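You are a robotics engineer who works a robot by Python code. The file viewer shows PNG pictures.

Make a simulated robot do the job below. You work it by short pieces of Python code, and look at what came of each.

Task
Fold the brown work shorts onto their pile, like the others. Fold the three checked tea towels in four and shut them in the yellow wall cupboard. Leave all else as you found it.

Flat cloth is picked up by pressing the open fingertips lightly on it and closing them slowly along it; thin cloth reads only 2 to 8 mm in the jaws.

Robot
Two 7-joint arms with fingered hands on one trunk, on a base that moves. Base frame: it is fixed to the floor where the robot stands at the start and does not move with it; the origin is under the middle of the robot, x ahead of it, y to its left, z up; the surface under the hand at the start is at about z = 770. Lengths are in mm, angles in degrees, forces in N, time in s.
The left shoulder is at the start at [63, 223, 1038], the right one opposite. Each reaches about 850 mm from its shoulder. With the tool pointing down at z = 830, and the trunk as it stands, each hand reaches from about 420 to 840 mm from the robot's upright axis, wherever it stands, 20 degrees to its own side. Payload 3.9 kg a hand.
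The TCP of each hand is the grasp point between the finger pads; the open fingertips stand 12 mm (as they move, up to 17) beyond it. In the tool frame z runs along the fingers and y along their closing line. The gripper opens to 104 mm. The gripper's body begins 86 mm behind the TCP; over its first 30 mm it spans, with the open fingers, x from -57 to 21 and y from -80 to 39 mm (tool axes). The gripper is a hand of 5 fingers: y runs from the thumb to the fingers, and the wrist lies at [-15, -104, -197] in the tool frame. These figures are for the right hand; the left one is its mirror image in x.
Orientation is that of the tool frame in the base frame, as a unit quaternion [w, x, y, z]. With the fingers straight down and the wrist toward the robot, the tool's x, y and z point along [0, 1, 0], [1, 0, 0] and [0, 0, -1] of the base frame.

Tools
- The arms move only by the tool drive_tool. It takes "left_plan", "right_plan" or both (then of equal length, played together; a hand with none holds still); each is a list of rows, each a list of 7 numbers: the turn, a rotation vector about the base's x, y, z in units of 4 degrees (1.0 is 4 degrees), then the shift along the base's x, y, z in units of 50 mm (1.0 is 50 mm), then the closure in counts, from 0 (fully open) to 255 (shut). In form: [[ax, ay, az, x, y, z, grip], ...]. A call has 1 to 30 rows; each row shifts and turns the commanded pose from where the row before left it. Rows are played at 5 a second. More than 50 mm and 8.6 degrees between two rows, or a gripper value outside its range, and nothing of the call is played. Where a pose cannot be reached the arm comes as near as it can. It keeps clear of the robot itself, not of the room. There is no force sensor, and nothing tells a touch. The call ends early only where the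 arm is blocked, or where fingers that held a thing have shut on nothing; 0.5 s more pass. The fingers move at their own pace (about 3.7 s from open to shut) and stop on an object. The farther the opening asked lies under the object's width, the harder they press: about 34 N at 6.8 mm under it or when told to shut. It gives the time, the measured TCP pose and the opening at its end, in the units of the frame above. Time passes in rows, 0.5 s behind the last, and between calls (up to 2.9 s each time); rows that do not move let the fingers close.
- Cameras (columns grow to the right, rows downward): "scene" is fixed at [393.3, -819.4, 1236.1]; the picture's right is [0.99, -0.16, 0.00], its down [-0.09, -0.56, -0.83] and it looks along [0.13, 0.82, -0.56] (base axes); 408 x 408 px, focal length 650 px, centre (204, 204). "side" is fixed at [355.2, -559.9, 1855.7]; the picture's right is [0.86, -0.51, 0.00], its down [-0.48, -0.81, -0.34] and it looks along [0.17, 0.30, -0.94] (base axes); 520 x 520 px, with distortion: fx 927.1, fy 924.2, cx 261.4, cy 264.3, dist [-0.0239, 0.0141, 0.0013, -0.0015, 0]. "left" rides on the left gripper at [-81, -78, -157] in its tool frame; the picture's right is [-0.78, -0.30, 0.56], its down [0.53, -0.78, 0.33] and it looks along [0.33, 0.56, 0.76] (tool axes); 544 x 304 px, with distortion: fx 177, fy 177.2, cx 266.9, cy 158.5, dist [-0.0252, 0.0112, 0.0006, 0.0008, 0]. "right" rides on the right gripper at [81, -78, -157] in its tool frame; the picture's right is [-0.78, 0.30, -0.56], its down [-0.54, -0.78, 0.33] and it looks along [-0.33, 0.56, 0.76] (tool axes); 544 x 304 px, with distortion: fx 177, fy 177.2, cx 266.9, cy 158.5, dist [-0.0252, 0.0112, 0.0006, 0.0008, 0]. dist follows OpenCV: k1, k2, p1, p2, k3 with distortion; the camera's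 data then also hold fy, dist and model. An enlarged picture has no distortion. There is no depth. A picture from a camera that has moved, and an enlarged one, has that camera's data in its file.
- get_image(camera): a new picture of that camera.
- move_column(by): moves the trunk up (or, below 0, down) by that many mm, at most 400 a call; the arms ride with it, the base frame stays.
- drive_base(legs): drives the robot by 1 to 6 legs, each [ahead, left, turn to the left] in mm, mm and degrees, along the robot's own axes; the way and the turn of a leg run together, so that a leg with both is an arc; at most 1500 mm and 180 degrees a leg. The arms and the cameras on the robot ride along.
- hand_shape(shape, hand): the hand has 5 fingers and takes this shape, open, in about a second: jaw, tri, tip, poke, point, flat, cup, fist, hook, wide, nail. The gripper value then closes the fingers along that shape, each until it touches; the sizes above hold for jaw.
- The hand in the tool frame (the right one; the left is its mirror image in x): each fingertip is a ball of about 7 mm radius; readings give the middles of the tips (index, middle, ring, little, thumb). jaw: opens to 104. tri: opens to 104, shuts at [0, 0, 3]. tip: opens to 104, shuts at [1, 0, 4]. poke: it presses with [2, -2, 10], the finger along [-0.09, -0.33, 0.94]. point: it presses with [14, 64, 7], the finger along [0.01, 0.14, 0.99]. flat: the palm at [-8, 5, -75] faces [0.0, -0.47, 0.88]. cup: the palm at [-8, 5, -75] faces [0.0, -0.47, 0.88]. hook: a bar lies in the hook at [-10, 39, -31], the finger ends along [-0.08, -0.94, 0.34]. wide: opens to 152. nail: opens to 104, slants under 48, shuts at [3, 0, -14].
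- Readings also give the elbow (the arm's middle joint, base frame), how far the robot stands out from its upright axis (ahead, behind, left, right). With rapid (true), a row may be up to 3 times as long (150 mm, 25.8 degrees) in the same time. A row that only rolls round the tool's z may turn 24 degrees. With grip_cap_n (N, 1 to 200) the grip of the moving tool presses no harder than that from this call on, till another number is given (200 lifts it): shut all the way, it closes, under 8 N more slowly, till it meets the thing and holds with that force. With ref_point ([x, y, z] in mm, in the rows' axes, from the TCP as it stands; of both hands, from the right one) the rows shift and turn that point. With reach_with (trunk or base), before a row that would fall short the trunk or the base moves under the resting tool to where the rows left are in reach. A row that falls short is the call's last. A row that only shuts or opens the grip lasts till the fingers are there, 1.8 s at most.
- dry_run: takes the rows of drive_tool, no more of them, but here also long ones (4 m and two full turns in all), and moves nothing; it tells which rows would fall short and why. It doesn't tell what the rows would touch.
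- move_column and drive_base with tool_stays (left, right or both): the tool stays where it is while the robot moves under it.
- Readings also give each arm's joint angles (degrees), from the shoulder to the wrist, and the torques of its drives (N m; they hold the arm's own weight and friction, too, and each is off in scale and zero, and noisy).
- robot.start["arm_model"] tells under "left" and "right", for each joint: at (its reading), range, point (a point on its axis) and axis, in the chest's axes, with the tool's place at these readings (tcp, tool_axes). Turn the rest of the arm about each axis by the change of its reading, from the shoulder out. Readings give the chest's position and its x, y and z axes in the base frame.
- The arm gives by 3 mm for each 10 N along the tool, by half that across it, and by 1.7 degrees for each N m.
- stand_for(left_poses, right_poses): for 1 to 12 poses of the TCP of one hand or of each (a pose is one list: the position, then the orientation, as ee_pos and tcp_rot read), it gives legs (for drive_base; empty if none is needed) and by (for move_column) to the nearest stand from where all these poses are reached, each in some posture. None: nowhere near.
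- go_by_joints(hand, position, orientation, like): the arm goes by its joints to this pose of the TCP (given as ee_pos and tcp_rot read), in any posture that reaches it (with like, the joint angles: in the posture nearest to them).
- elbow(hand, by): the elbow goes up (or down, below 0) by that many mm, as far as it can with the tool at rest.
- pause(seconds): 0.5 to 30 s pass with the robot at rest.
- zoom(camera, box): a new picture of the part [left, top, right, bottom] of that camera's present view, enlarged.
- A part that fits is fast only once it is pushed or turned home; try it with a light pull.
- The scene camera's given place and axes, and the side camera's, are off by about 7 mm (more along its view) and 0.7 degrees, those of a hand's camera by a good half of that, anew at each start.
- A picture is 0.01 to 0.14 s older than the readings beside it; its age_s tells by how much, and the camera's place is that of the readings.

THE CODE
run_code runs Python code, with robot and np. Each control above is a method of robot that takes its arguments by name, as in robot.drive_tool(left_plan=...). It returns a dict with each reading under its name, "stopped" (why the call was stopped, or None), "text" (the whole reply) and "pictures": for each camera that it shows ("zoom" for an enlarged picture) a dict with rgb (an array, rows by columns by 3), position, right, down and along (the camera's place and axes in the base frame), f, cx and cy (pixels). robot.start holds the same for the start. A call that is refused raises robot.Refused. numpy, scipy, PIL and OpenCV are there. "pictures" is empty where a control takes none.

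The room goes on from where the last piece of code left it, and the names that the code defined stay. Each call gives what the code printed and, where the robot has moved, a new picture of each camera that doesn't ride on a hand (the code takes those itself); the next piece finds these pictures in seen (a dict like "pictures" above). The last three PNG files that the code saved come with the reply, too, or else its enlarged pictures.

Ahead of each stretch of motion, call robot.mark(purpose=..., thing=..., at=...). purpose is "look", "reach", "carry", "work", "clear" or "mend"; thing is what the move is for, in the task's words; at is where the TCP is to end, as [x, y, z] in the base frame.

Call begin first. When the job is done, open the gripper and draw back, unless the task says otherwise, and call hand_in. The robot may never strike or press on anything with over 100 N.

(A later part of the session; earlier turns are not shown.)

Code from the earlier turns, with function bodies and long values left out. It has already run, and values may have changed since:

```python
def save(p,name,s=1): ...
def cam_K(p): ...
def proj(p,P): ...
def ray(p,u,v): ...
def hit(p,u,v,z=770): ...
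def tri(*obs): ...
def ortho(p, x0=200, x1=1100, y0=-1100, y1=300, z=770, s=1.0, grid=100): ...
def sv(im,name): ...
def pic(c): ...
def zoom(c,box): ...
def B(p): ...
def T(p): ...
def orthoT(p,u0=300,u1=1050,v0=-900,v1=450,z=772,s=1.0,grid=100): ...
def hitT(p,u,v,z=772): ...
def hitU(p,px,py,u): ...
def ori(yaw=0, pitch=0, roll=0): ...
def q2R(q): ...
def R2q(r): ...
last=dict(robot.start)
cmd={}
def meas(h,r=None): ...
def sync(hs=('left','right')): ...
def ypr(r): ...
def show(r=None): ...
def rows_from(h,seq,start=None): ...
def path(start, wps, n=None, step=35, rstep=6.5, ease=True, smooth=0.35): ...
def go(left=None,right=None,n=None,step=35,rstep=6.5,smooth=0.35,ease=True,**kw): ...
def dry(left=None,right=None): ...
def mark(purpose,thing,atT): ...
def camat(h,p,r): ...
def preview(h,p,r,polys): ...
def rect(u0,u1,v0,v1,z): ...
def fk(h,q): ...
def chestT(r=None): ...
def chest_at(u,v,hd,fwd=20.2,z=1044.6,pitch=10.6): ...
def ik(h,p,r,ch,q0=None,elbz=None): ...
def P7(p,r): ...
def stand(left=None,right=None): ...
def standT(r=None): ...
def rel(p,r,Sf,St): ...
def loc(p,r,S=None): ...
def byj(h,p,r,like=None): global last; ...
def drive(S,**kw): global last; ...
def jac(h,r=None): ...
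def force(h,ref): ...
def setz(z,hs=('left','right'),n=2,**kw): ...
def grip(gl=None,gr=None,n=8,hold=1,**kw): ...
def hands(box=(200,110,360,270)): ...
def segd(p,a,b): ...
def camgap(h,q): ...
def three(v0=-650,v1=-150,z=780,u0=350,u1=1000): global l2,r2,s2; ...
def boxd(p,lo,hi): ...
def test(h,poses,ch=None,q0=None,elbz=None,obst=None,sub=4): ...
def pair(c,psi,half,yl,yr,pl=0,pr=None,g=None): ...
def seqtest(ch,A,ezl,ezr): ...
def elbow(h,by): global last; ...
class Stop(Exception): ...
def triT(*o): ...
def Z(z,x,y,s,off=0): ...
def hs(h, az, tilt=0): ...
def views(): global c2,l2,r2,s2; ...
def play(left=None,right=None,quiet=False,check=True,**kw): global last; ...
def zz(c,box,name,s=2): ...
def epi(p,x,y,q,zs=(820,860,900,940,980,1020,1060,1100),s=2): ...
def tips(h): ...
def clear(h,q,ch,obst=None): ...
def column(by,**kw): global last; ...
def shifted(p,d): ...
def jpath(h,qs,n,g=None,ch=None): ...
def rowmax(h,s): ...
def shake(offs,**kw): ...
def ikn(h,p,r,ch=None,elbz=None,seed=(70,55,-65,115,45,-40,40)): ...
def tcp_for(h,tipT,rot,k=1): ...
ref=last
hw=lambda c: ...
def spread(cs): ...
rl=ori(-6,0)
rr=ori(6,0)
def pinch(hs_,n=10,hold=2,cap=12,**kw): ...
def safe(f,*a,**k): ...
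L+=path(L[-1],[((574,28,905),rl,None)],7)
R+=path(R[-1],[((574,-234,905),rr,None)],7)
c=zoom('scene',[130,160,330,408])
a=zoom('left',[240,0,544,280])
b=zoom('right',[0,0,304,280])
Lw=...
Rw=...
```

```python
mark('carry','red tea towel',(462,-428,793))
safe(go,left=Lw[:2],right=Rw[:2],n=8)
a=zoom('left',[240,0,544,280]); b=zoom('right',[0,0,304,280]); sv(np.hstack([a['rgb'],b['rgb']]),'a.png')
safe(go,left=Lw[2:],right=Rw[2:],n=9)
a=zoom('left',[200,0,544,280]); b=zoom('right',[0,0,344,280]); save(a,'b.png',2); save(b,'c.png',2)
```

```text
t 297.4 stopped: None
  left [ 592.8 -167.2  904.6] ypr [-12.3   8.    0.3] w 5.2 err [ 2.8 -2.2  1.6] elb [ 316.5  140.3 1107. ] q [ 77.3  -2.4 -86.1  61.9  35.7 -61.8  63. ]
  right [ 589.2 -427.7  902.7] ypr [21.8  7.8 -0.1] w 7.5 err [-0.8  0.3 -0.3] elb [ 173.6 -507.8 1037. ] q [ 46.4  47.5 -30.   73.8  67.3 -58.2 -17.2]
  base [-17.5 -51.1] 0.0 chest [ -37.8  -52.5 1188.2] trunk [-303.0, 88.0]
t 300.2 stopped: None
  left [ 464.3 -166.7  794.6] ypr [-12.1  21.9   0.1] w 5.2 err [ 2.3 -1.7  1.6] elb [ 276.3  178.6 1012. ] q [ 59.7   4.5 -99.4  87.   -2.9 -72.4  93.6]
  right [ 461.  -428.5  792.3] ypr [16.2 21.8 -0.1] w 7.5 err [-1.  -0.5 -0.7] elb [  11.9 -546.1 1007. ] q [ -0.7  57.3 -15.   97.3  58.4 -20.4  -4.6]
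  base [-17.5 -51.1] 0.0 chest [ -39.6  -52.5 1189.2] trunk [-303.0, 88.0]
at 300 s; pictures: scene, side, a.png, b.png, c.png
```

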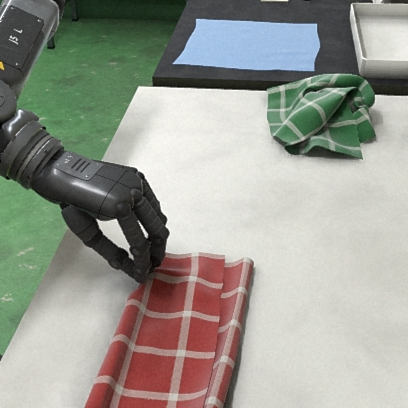

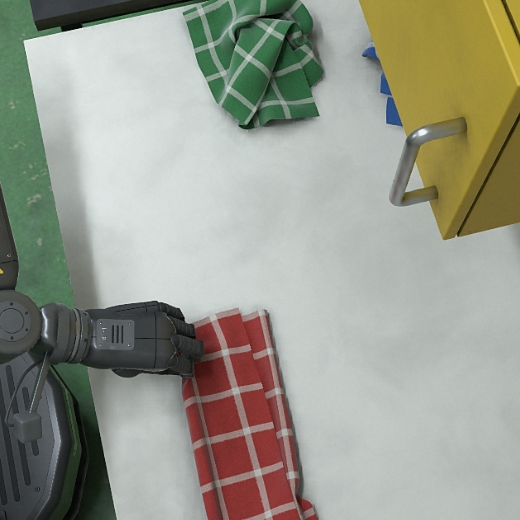

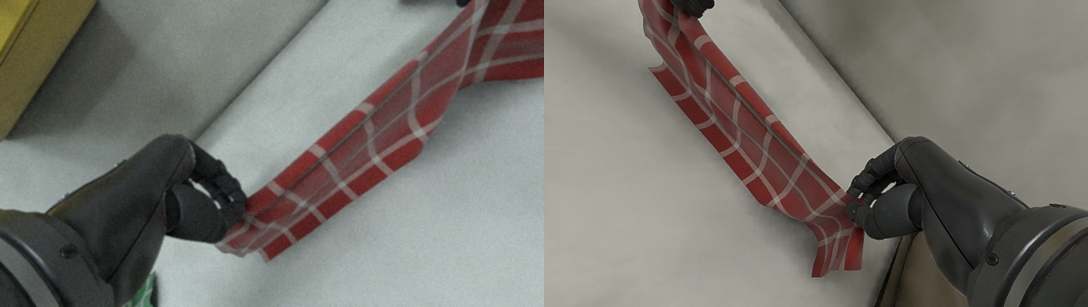

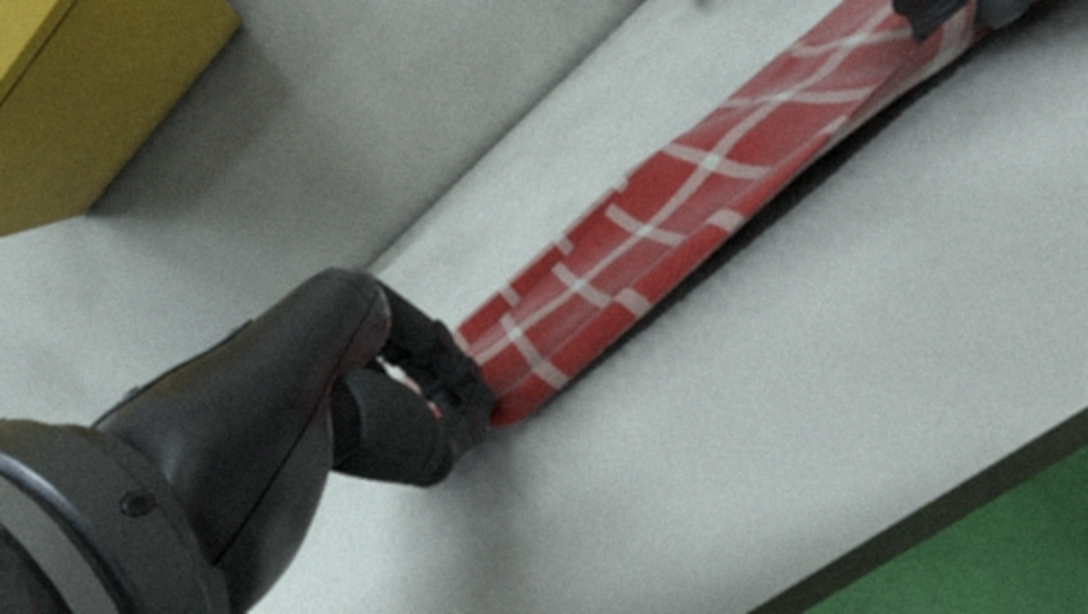

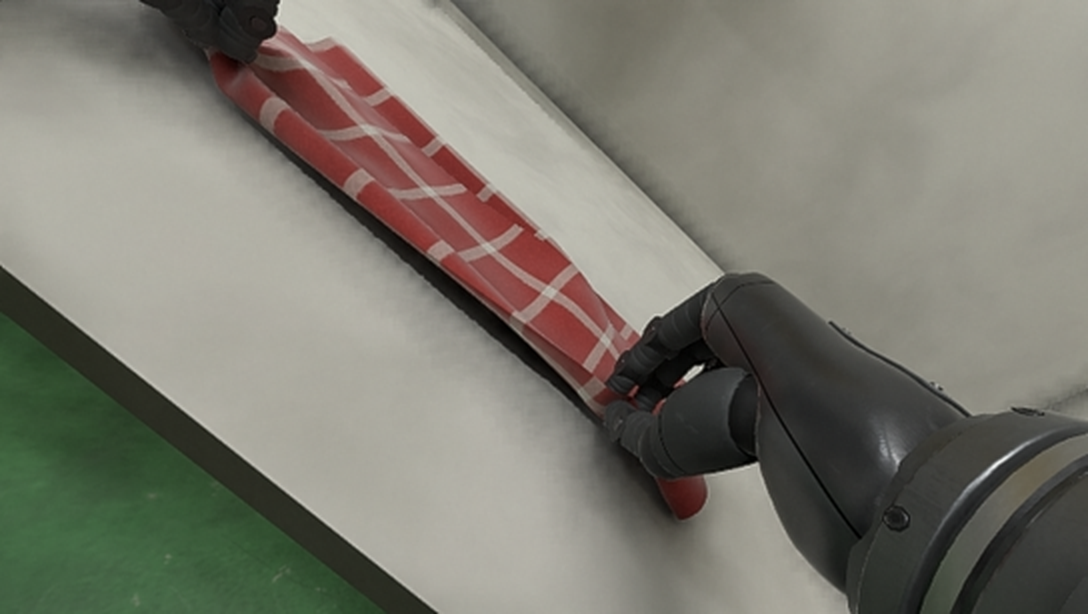

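```python
c=zz('scene',[80,230,280,408],'a.png',2); s=zz('side',[150,290,380,520],'b.png',2)
sv(orthoT(s,420,620,-340,-80,776,s=3,grid=20),'c.png')
```

```text
at 300 s; pictures: a.png, b.png, c.png
```

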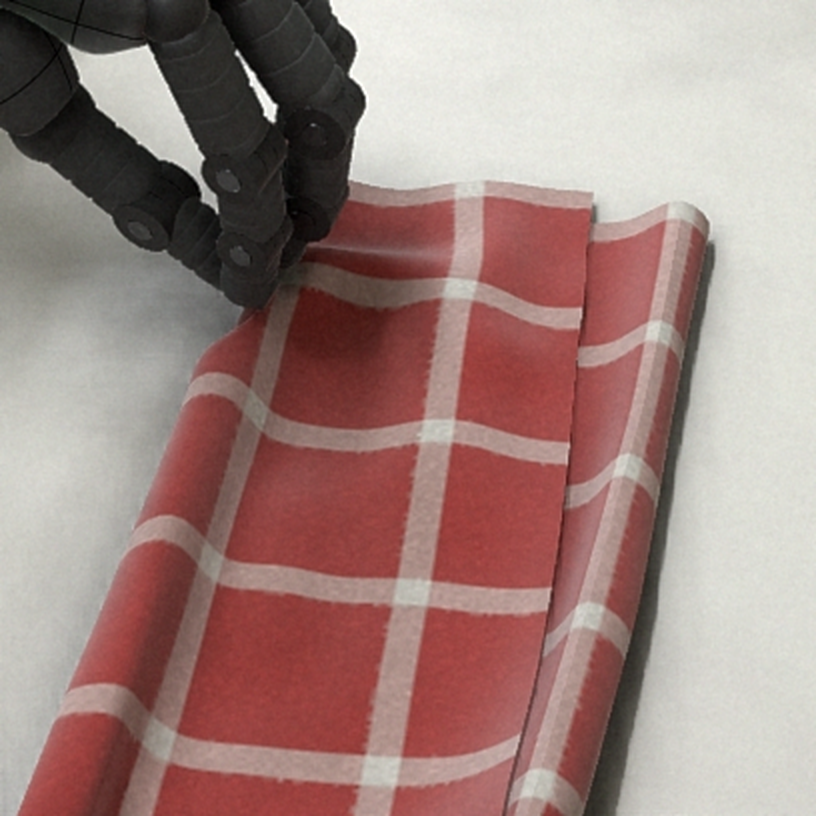

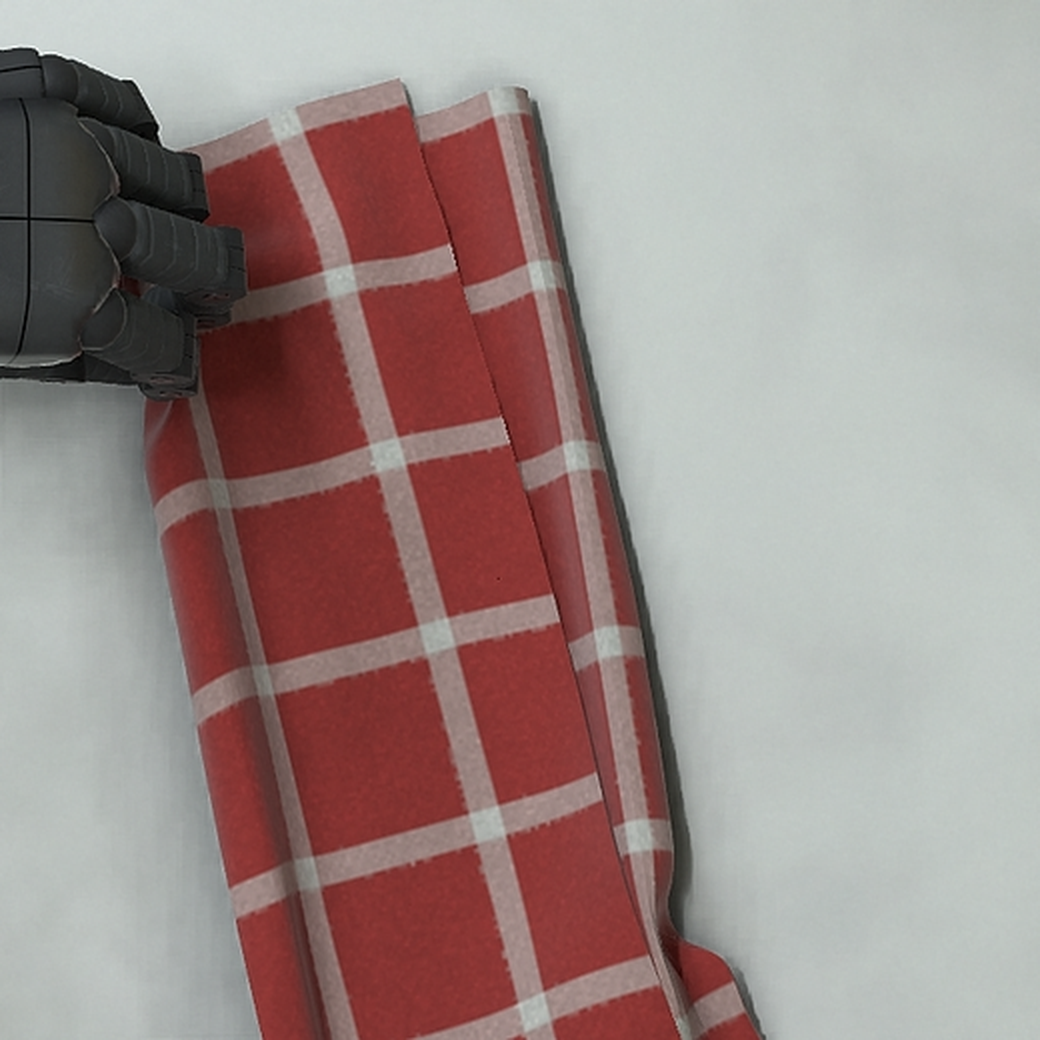

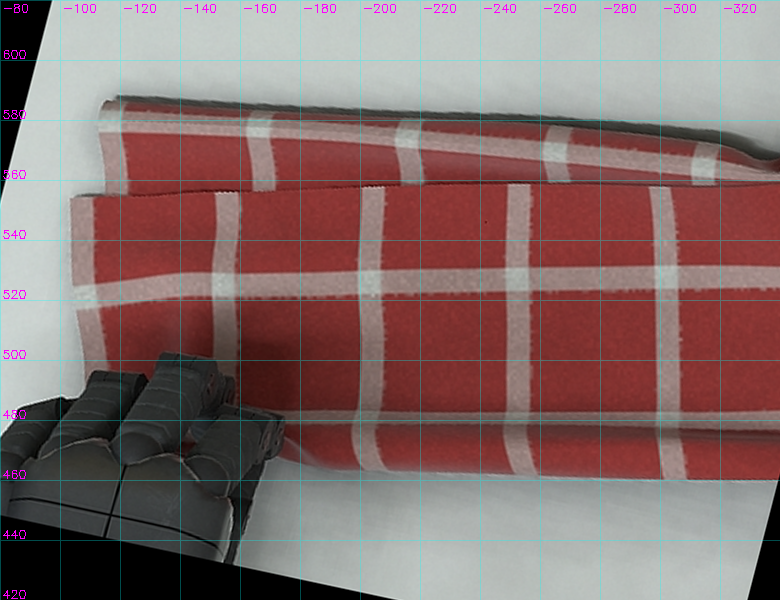

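```python
Lw=[((480,-165,860),ori(-12,15),None),((470,-165,925),ori(-12,8),None),((435,-165,940),ori(-12,5),None)]
Rw=[((480,-428,860),ori(18,15),None),((470,-428,925),ori(18,8),None),((435,-428,940),ori(18,5),None)]
Lw2=[((460,-165,915),ori(-12,2),None),((497,-165,878),ori(-12,0),None),((540,-165,833),ori(-12,-4),None),((580,-165,795),ori(-12,-8),None)]
Rw2=[((460,-428,915),ori(18,2),None),((497,-428,878),ori(18,0),None),((540,-428,833),ori(16,-4),None),((580,-428,795),ori(14,-8),None)]
test('left',Lw+Lw2); test('right',Rw+Rw2)
mark('mend','red tea towel',(580,-428,795))
safe(go,left=Lw,right=Rw,n=9)
a=zoom('left',[200,0,544,300]); b=zoom('right',[0,0,344,300]); save(a,'b.png',2); save(b,'c.png',2)
```

```text
l [ 480. -165.  860.] e 0.0 q [ 67.   5. -92.  90.  14. -75.  84.] elb [ 298.  181. 1053.] cam 107 cup/table [229  73]
   l [ 470. -165.  925.] e 0.0 q [ 74.   4. -85.  93.  29. -83.  77.] elb [ 312.  178. 1090.] cam 107 cup/table [197 143]
   l [ 435. -165.  940.] e 0.0 q [ 75.   4. -84.  99.  33. -89.  78.] elb [ 314.  176. 1095.] cam 107 cup/table [203 199]
   l [ 460. -165.  915.] e 0.0 q [ 74.   3. -84.  91.  34. -84.  74.] elb [ 312.  172. 1088.] cam 107 cup/table [200 187]
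   l [ 497. -165.  878.] e 0.0 q [ 72.   1. -85.  79.  35. -75.  69.] elb [ 308.  161. 1078.] cam 107 cup/table [180 151]
   l [ 540. -165.  833.] e 0.0 q [ 70.  -4. -84.  59.  40. -66.  58.] elb [ 302.  128. 1070.] cam 107 cup/table [171 107]
   l [ 580. -165.  795.] e 0.0 q [ 70. -17. -81.  26.  48. -54.  40.] elb [ 285.   57. 1076.] cam 107 cup/table [146  69]
   r [ 480. -428.  860.] e 0.0 q [ 11.  62. -17. 100.  63. -38.  -2.] elb [  46. -559. 1034.] cam 107 cup/table [355  66]
   r [ 470. -428.  925.] e 0.0 q [ 21.  66. -17. 105.  67. -54.   3.] elb [  63. -571. 1065.] cam 107 cup/table [331 134]
   r [ 435. -428.  940.] e 0.0 q [ 16.  73. -14. 111.  70. -55.   8.] elb [  42. -586. 1097.] cam 107 cup/table [334 179]
   r [ 460. -428.  915.] e 0.0 q [ 25.  65. -20. 104.  66. -61.   4.] elb [  73. -568. 1063.] cam 107 cup/table [330 172]
   r [ 497. -428.  878.] e 0.0 q [ 32.  56. -25.  93.  63. -63.  -2.] elb [ 110. -542. 1035.] cam 107 cup/table [317 150]
   r [ 540. -428.  833.] e 0.0 q [ 40.  47. -31.  77.  58. -63.  -7.] elb [ 157. -504. 1017.] cam 107 cup/table [303 107]
   r [ 580. -428.  795.] e 0.0 q [ 49.  37. -35.  57.  55. -62. -13.] elb [ 207. -461. 1017.] cam 107 cup/table [279  69]
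t 302.4 stopped: None
  left [ 437.1 -166.6  941.9] ypr [-12.2   5.2   0.2] w 5.2 err [ 2.1 -1.6  1.9] elb [ 313.3  176.8 1094. ] q [ 74.5   4.  -83.   98.7  32.2 -89.5  77.2]
  right [ 433.8 -428.5  939.2] ypr [18.   5.   0.1] w 7.5 err [-1.2 -0.5 -0.8] elb [  41.3 -586.6 1099. ] q [ 15.1  73.7 -13.1 111.8  70.  -54.9   8.2]
  base [-17.5 -51.1] 0.0 chest [ -39.6  -52.8 1188.8] trunk [-303.0, 88.0]
at 303 s; pictures: scene, side, b.png, c.png
```

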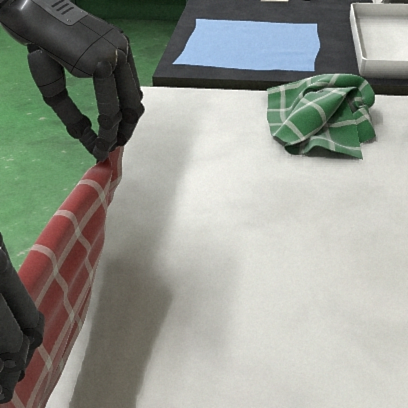

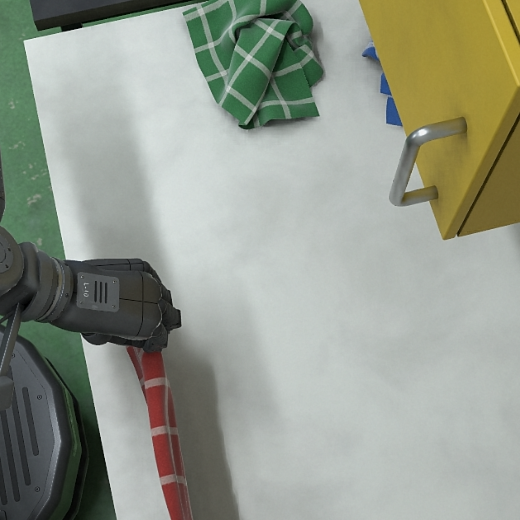

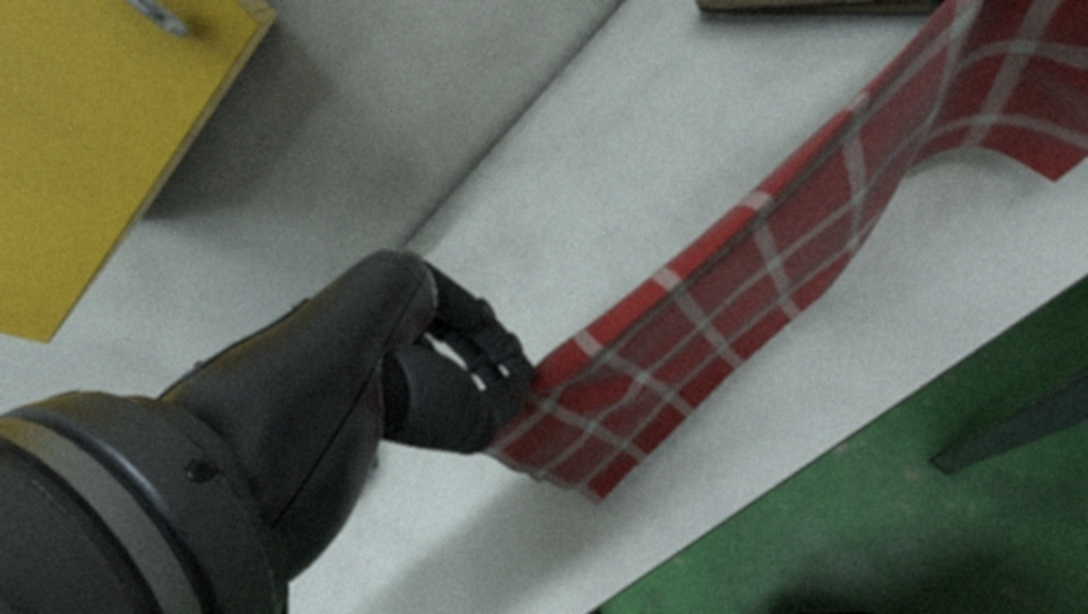

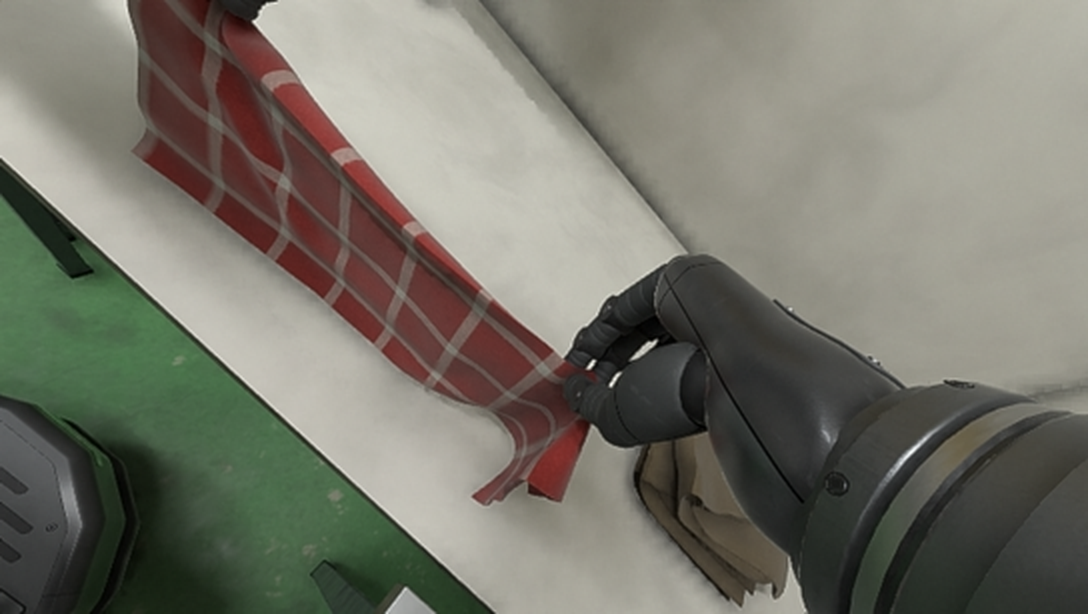

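```python
Lw2=[((455,-158,917),ori(-12,3),None),((490,-135,882),ori(-12,2),None),((535,-118,836),ori(-12,0),None),((580,-112,795),ori(-12,-3),None)]
Rw2=[((455,-421,917),ori(18,3),None),((490,-398,882),ori(18,2),None),((535,-381,836),ori(16,0),None),((580,-375,795),ori(14,-3),None)]
safe(go,left=Lw2,right=Rw2,n=11)
a=zoom('left',[200,0,544,300]); b=zoom('right',[0,0,344,300]); save(b,'a.png',2)
s=zoom('side',[120,240,400,520])
sv(np.hstack([orthoT(p,380,640,-480,-20,775,s=1.5,grid=50) for p in (s,a,b)]),'b.png')
c=zz('scene',[80,180,320,408],'c.png',2)
```

```text
t 307.6 stopped: None
  left [ 582.3 -113.7  796.7] ypr [-12.6  -2.8   0.2] w 5.2 err [ 2.3 -1.7  1.7] elb [ 300.8  151.4 1058. ] q [ 68.2  -0.4 -84.2  52.7  40.9 -56.4  51.5]
  right [ 579.1 -374.3  794.8] ypr [14.2 -3.1 -0.2] w 7.5 err [-0.9  0.7 -0.2] elb [ 190.8 -459.1  996. ] q [ 43.2  36.6 -34.6  68.9  49.1 -59.3  -2.3]
  base [-17.5 -51.1] 0.0 chest [ -37.8  -51.9 1188.1] trunk [-303.0, 88.0]
at 308 s; pictures: scene, side, a.png, c.png
```

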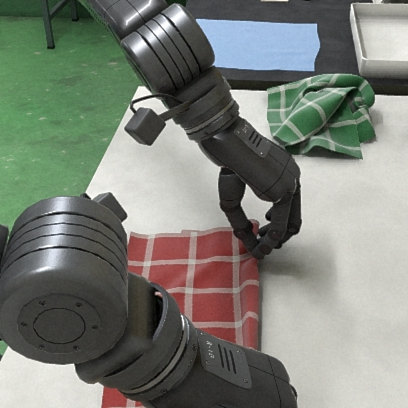

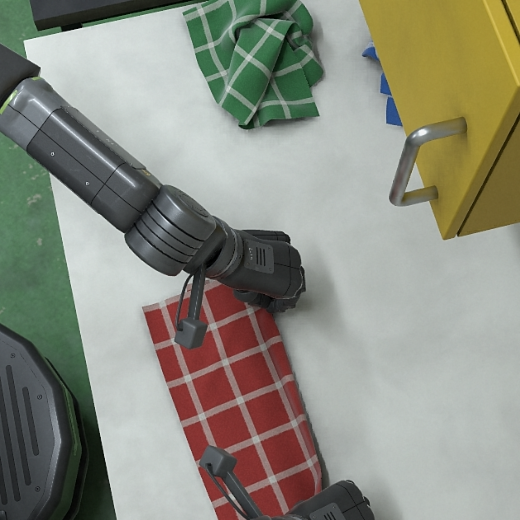

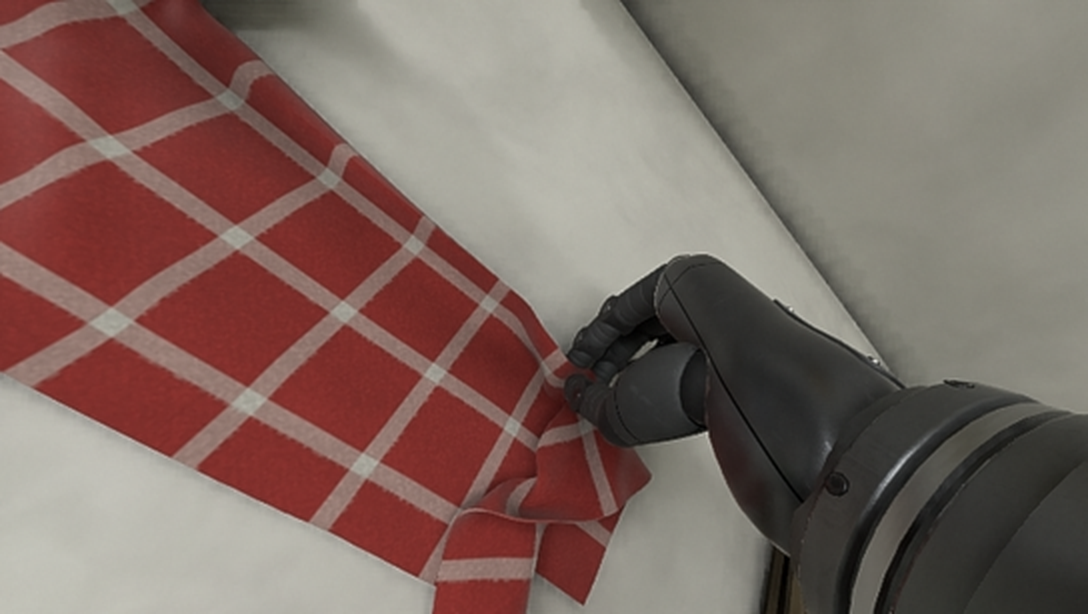

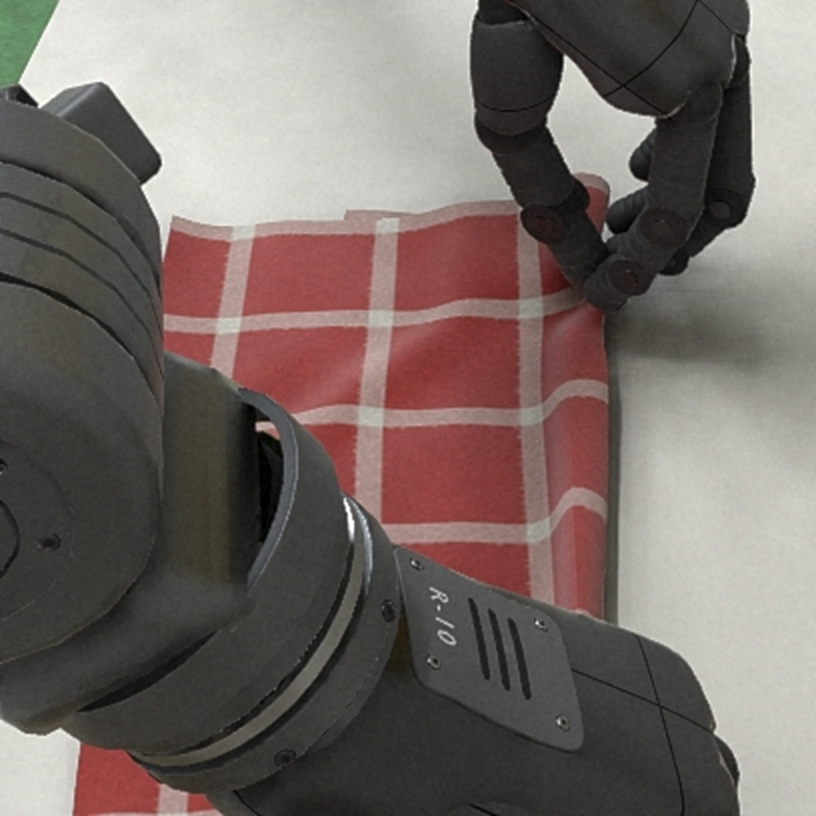

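```python
a,b=cmd['left'][0],cmd['right'][0]
mark('mend','red tea towel',(480,-400,850))
L=[(a+[2*i,0,0],cmd['left'][1],255-16*i) for i in range(1,6)]; R=[(b+[2*i,0,0],cmd['right'][1],255-16*i) for i in range(1,6)]
L+=path(L[-1],[(a+[10,0,35],None,160),((480,-95,850),ori(-10,0),150)],7)
R+=path(R[-1],[(b+[10,0,35],None,160),((490,-405,855),ori(10,0),150)],7)
play(left=L,right=R)
a=pic('left'); b=pic('right'); s=zoom('side',[120,240,400,520])
save(b,'a.png',2)
im=np.hstack([orthoT(p,380,640,-480,-20,775,s=1,grid=50) for p in (s,a,b)]); print(im.shape); sv(im,'b.png')
z=zz('right',[150,90,340,290],'c.png',2)
```

```text
t 310.6 stopped: None
  left [482.4 -96.5 851.9] ypr [-10.6   0.1   0.4] w 41.5 err [ 2.4 -1.5  1.9] elb [ 298.   229.6 1064. ] q [ 69.   13.4 -86.4  91.6  32.6 -75.7  72.1]
  right [ 489.7 -405.1  854.7] ypr [10.3  0.1 -0.2] w 42.2 err [-0.3 -0.1 -0.3] elb [ 102.9 -533.4 1016. ] q [ 27.6  54.1 -25.6  98.6  50.6 -62.7  13.1]
  base [-17.5 -51.1] 0.0 chest [ -38.8  -52.1 1188.3] trunk [-303.0, 88.0]
(260, 1380, 3)
at 311 s; pictures: scene, side, a.png, b.png, c.png
```

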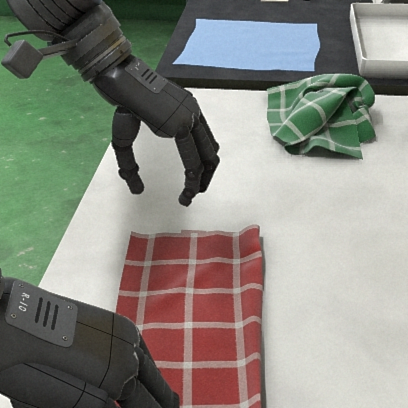

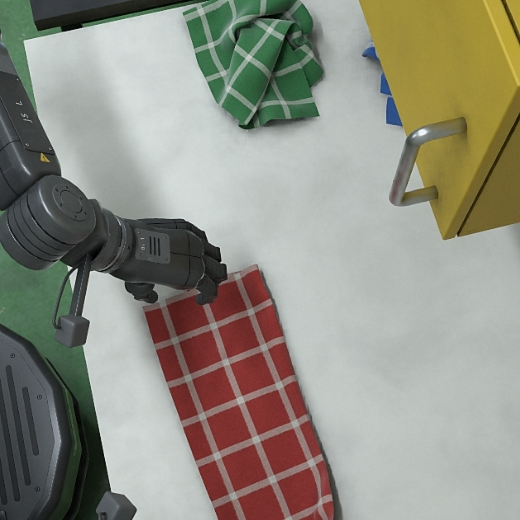

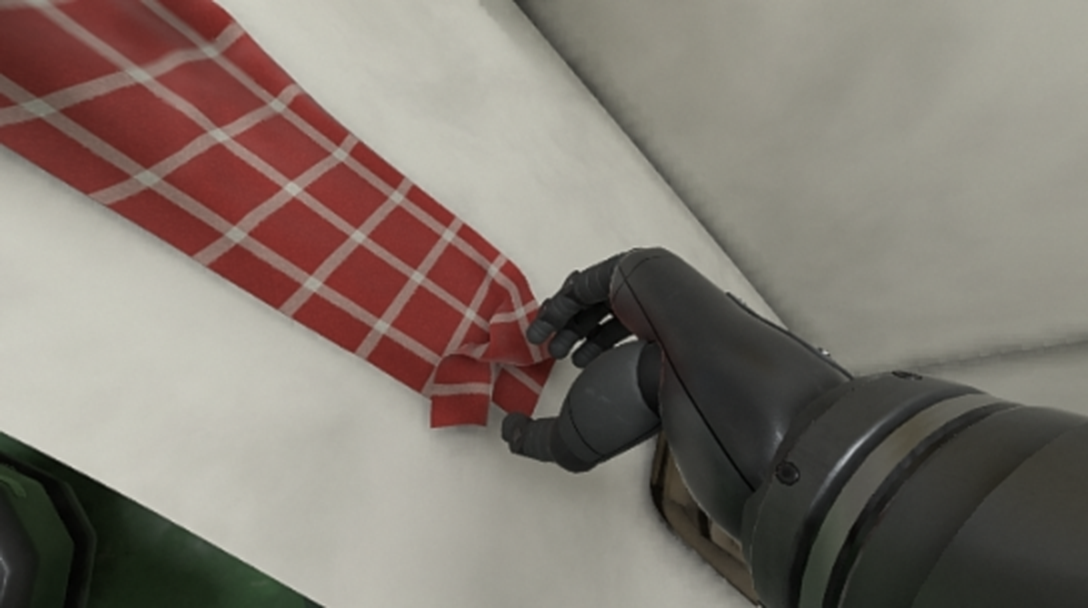

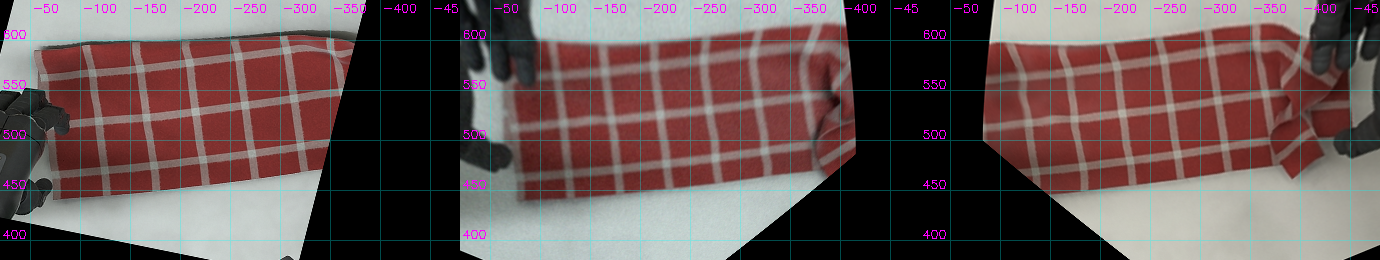

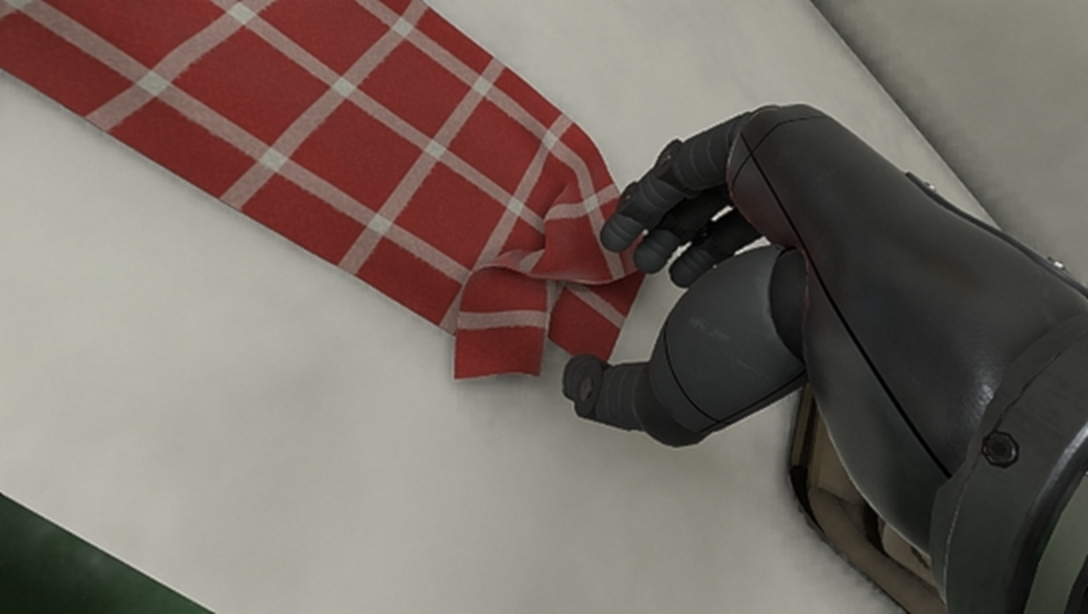

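```python
zr=zz('right',[195,150,295,240],'a.png',2)
p=proj(pic('left'),B((490,-400,785))) if 'proj' in globals() else None
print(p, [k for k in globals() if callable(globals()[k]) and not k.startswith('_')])
zl=zz('left',[444,0,544,90],'b.png',2)
zl2=zz('left',[250,120,400,260],'c.png',2)
```

```text
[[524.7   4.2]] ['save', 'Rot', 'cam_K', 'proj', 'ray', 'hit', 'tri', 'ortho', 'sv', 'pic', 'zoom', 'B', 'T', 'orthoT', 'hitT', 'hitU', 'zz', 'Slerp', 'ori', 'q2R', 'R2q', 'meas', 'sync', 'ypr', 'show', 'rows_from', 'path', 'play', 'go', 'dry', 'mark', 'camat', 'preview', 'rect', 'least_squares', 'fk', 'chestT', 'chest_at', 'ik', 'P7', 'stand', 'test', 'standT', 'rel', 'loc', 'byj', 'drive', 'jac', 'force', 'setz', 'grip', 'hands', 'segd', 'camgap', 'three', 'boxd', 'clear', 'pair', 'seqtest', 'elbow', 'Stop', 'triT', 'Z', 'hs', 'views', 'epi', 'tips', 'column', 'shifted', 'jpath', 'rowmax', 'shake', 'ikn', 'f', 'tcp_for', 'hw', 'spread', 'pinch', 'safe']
at 311 s; pictures: a.png, b.png, c.png
```

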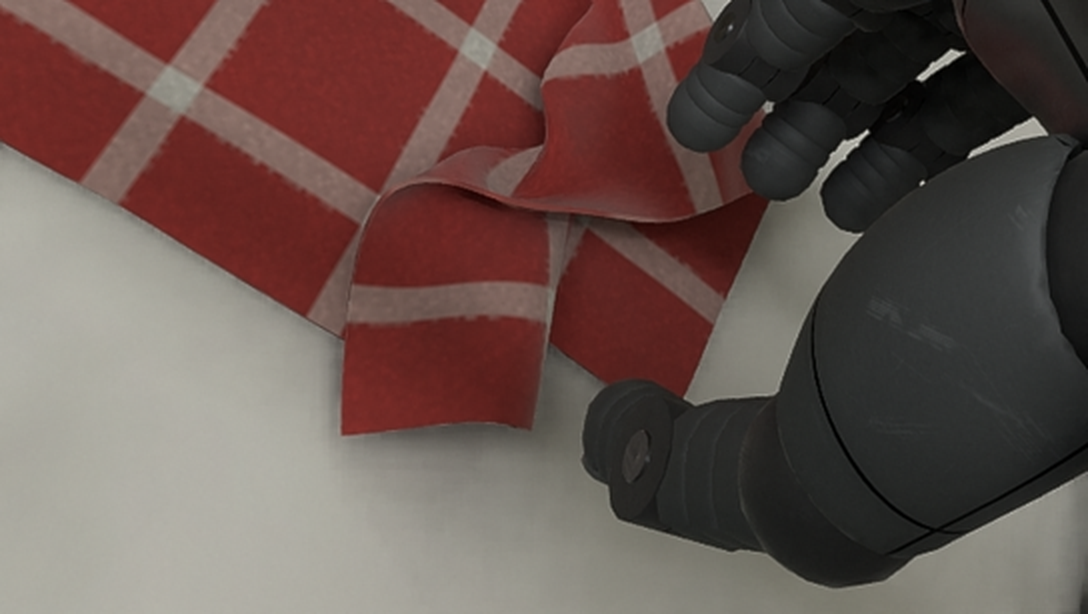

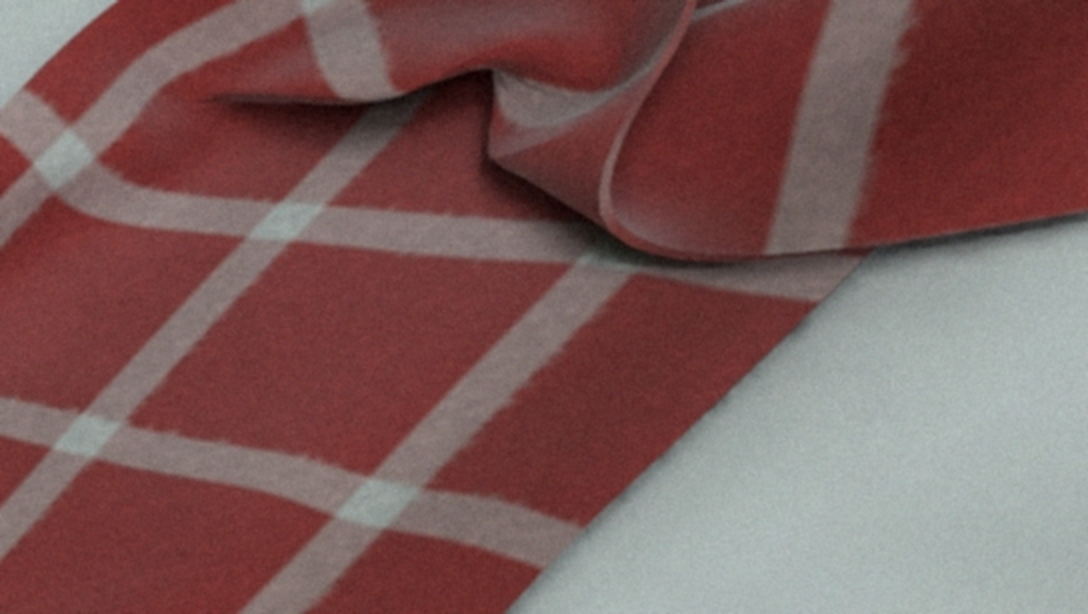

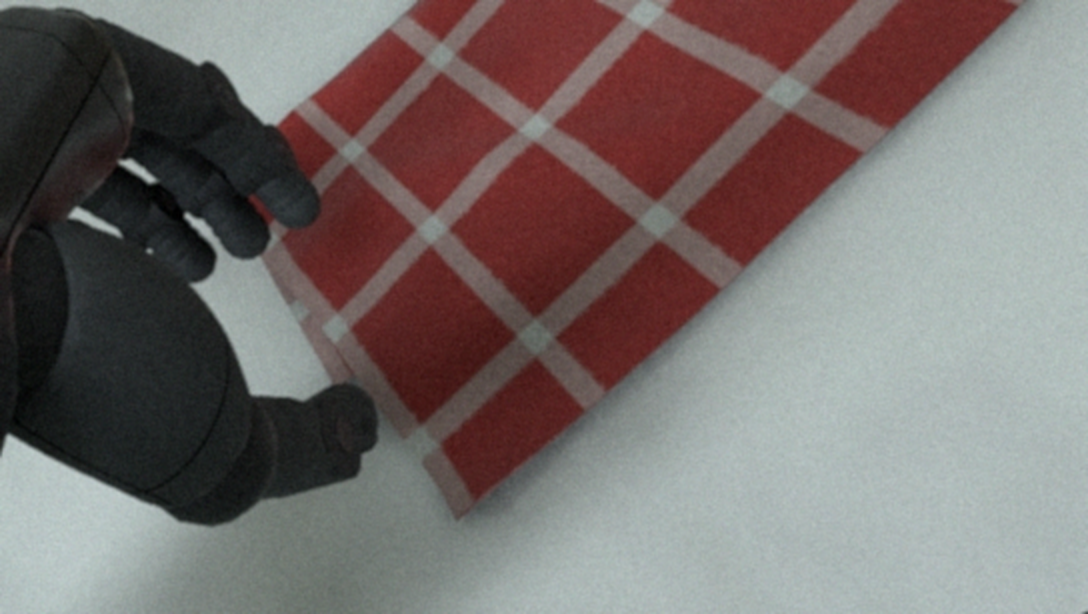

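```python
print('stripe/short edge',triT((zr,352/2,303/2),(zl,808/2,250/2)))
print('cross on flat',triT((zr,175/2,90/2),(zl,378/2,503/2)), triT((zr,478/2,47/2),(zl,290/2,220/2)))
print('arch',triT((zr,430/2,183/2),(zl,607/2,175/2)))
for n,(x,y) in dict(corner=(343,435),foldend=(531,430),fold2=(549,300),edge=(310,318),bot=(560,352),botc=(687,398)).items():
    print(n,[np.round(hitT(zr,x/2,y/2,z)) for z in (773,780,790,800)])
print('left corner',hitT(zl2,459/2,519/2,773),'edge',hitT(zl2,595/2,400/2,773),hitT(zl2,735/2,278/2,773),'bottom corner',hitT(zl2,335/2,385/2,773))
```

```text
stripe/short edge (array([ 478.3, -377.9,  777.4]), [2.9, 2.9])
cross on flat (array([ 491.3, -325.4,  773.9]), [2.1, 2.1]) (array([ 543.1, -365.4,  777.1]), [1.9, 1.9])
arch (array([ 503.7, -373.9,  787.9]), [2.7, 2.7])
corner [array([ 462., -393.,  773.]), array([ 460., -391.,  780.]), array([ 457., -389.,  790.]), array([ 455., -387.,  800.])]
foldend [array([ 486., -426.,  773.]), array([ 483., -423.,  780.]), array([ 479., -420.,  790.]), array([ 476., -416.,  800.])]
fold2 [array([ 511., -414.,  773.]), array([ 508., -411.,  780.]), array([ 503., -408.,  790.]), array([ 498., -405.,  800.])]
edge [array([ 475., -374.,  773.]), array([ 473., -373.,  780.]), array([ 470., -371.,  790.]), array([ 467., -370.,  800.])]
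bot [array([ 503., -422.,  773.]), array([ 500., -420.,  780.]), array([ 496., -416.,  790.]), array([ 491., -413.,  800.])]
botc [array([ 515., -455.,  773.]), array([ 511., -451.,  780.]), array([ 506., -446.,  790.]), array([ 501., -442.,  800.])]
left corner [438.8 -76.6 773. ] edge [ 442.5 -130.2  773. ] [ 446.  -180.6  773. ] bottom corner [496.1 -62.8 773. ]
at 311 s; pictures: none, as the robot has not moved
```

```python
rl=ori(-6,0); rr=ori(108,-2); yl=rl.apply([0,1,0]); yr=rr.apply([0,1,0]); yr[2]=0
cl=175; cr=135
Fl=np.array([493,-106,781.0]); Fr=np.array([472,-382,782.0])
pl=Fl-yl*hw(cl); pr=Fr-yr*hw(cr)
print(pl,pr)
Lw=[(pl+[0,0,25],rl),(pl,rl),((520,-108,880),ori(-6,5)),((570,-112,980),ori(-8,15)),((615,-120,1025),ori(-8,25)),((560,-120,955),ori(-8,28)),((480,-120,870),ori(-8,30)),((410,-120,795),ori(-8,30))]
Rw=[(pr+[0,0,25],rr),(pr,rr),((515,-395,880),ori(100,5)),((570,-405,980),ori(90,15)),((615,-415,1025),ori(85,15)),((560,-415,955),ori(85,15)),((480,-415,870),ori(85,15)),((400,-415,795),ori(85,15))]
test('left',Lw); test('right',Rw)
```

```text
[ 470.  -103.6  781. ] [ 481.7 -411.8  782. ]
   l [ 470. -104.  806.] e 0.0 q [ 64.  10. -89.  88.  27. -76.  79.] elb [ 289.  213. 1037.] cam 107 cup/table [224  79]
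   l [ 470. -104.  781.] e 0.0 q [ 62.  10. -90.  85.  25. -73.  79.] elb [ 284.  209. 1027.] cam 107 cup/table [256  54]
   l [ 520. -108.  880.] e 0.0 q [ 71.   9. -85.  86.  30. -76.  74.] elb [ 307.  207. 1075.] cam 107 cup/table [175  78]
   l [ 570. -112.  980.] e 0.0 q [ 79.  10. -81.  85.  29. -75.  71.] elb [ 320.  208. 1120.] cam 107 cup/table [108 175]
   l [ 615. -120. 1025.] e 0.0 q [ 82.   8. -81.  80.  22. -69.  72.] elb [ 323.  198. 1135.] cam 107 cup/table [ 74 255]
   l [ 560. -120.  955.] e 0.0 q [ 74.  11. -87.  92.   8. -74.  82.] elb [ 310.  215. 1087.] cam 107 cup/table [ 89 209]
   l [ 480. -120.  870.] e 0.0 q [ 63.  12. -96. 100.  -8. -81.  93.] elb [ 283.  221. 1029.] cam 107 cup/table [170 122]
   l [ 410. -120.  795.] e 0.0 q [  53.   11. -103.  100.  -19.  -86.  100.] elb [252. 215. 981.] cam 107 cup/table [279  48]
   r [ 482. -412.  807.] e 0.0 q [  55.   36.  -37.   43.   83. -100. -111.] elb [ 228. -457. 1038.] cam 49 cup/table [316  80]
   r [ 482. -412.  782.] e 0.0 q [  55.   34.  -38.   38.   82.  -98. -115.] elb [ 232. -447. 1034.] cam 51 cup/table [324  55]
   r [ 515. -395.  880.] e 0.0 q [  64.   34.  -34.   36.   86. -105. -104.] elb [ 255. -445. 1073.] cam 35 cup/table [267  80]
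   r [ 570. -405.  980.] e 12.6 q [  84.   28.  -33.    7.   85. -105. -106.] elb [ 295. -417. 1167.] cam 35 cup/table [244 175]
   r [ 615. -415. 1025.] e 32.2 q [  89.   28.  -32.    7.   84.  -99. -101.] elb [ 295. -417. 1191.] cam 37 cup/table [235 259]
   r [ 560. -415.  955.] e 24.7 q [  82.   30.  -34.    7.   88. -103. -106.] elb [ 289. -425. 1152.] cam 38 cup/table [241 221]
   r [ 480. -415.  870.] e 28.4 q [  71.   30.  -17.    4.   74. -107. -115.] elb [ 275. -434. 1106.] cam 42 cup/table [275 126]
   r [ 400. -415.  795.] e 51.1 q [  59.   31.   29.    4.   33. -111. -125.] elb [ 243. -450. 1055.] cam 51 cup/table [346  37]
at 311 s; pictures: none, as the robot has not moved
```

```python
rr=ori(-60,0); yr=rr.apply([0,1,0]); cr=130
Tr=np.array([480,-380,781.5]); pr=Tr+yr*hw(cr); print(pr, pr+yr*hw(cr))
Rw=[(pr+[0,0,25],rr),(pr,rr),((520,-395,880),ori(-55,5)),((570,-405,980),ori(-45,15)),((615,-415,1025),ori(-40,20)),((560,-415,955),ori(-40,22)),((480,-415,870),ori(-40,22)),((400,-415,795),ori(-40,22))]
test('right',Rw)
```

```text
[ 496.2 -408.   781.5] [ 512.4 -436.   781.5]
   r [ 496. -408.  806.] e 0.0 q [ 30.  30. -26.  91.   2. -97.  76.] elb [ 154. -431.  945.] cam 107 cup/table [226  62]
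   r [ 496. -408.  782.] e 0.0 q [ 29.  30. -27.  88.   1. -94.  78.] elb [ 149. -428.  939.] cam 107 cup/table [230  55]
   r [ 520. -395.  880.] e 0.0 q [  38.   31.  -28.   95.    1. -103.   71.] elb [ 183. -432.  966.] cam 107 cup/table [176  63]
   r [ 570. -405.  980.] e 0.0 q [ 48.  33. -31.  95.   1. -99.  60.] elb [ 217. -442. 1008.] cam 107 cup/table [147  92]
   r [ 615. -415. 1025.] e 0.0 q [ 55.  32. -32.  88.   1. -91.  54.] elb [ 238. -439. 1034.] cam 107 cup/table [133 130]
   r [ 560. -415.  955.] e 0.0 q [ 40.  38. -32. 101.  -3. -90.  63.] elb [ 179. -466.  991.] cam 107 cup/table [143 106]
   r [ 480. -415.  870.] e 0.0 q [ 21.  44. -32. 112.  -9. -87.  74.] elb [  98. -493.  965.] cam 107 cup/table [200  80]
   r [ 400. -415.  795.] e 0.0 q [  4.  48. -34. 117. -19. -83.  87.] elb [  27. -510.  962.] cam 107 cup/table [296  38]
at 311 s; pictures: none, as the robot has not moved
```

```python
rr=ori(-60,3); yr=rr.apply([0,1,0]); yr[2]=0
Tr=np.array([477,-383,783.2]); pr=Tr+yr*hw(cr)
Fl=np.array([493,-106,780.8]); pl=Fl-yl*hw(cl)-[2,-1,0]
mark('mend','red tea towel',pr)
go(left=[(pl+[0,0,30],rl,cl),(pl,rl,cl)],right=[(pr+[0,0,35],ori(-55,3),cr),(pr,rr,cr)],n=13,smooth=0.15)
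print(force('left',ref)[:3],force('right',ref)[:3]); print(tips('left'),tips('right'))
a,b=hands((180,90,340,270))
```

```text
t 313.6 stopped: None
  left [ 469.6 -104.3  783.4] ypr [-6.5  0.2  0.3] w 32.8 err [ 1.6 -1.7  2.6] elb [ 283.6  210.9 1029. ] q [ 62.4  10.  -90.3  85.6  24.7 -72.9  78.9]
  right [ 492.2 -411.1  784.6] ypr [-59.8   2.8   0. ] w 50.2 err [-0.9 -0.1  1.4] elb [ 142.  -430.5  938. ] q [ 27.8  30.3 -27.5  90.2  -1.7 -94.2  78.6]
  base [-17.5 -51.1] 0.0 chest [ -39.3  -51.1 1188.7] trunk [-303.0, 88.0]
[-5.2  7.2  4.2] [ 1.2 -0.6  1.5]
[[ 491.7 -112.4  779.4]
 [ 494.1  -95.3  779.4]
 [ 497.2  -78.6  782.7]
 [ 499.8  -64.3  796.2]
 [ 445.2 -101.3  780.1]] [[ 513.8 -436.2  782.2]
 [ 499.4 -445.7  782. ]
 [ 484.6 -453.9  786.9]
 [ 473.5 -461.6  798.5]
 [ 475.9 -382.5  779.8]]
at 314 s; pictures: scene, side, h.png
```

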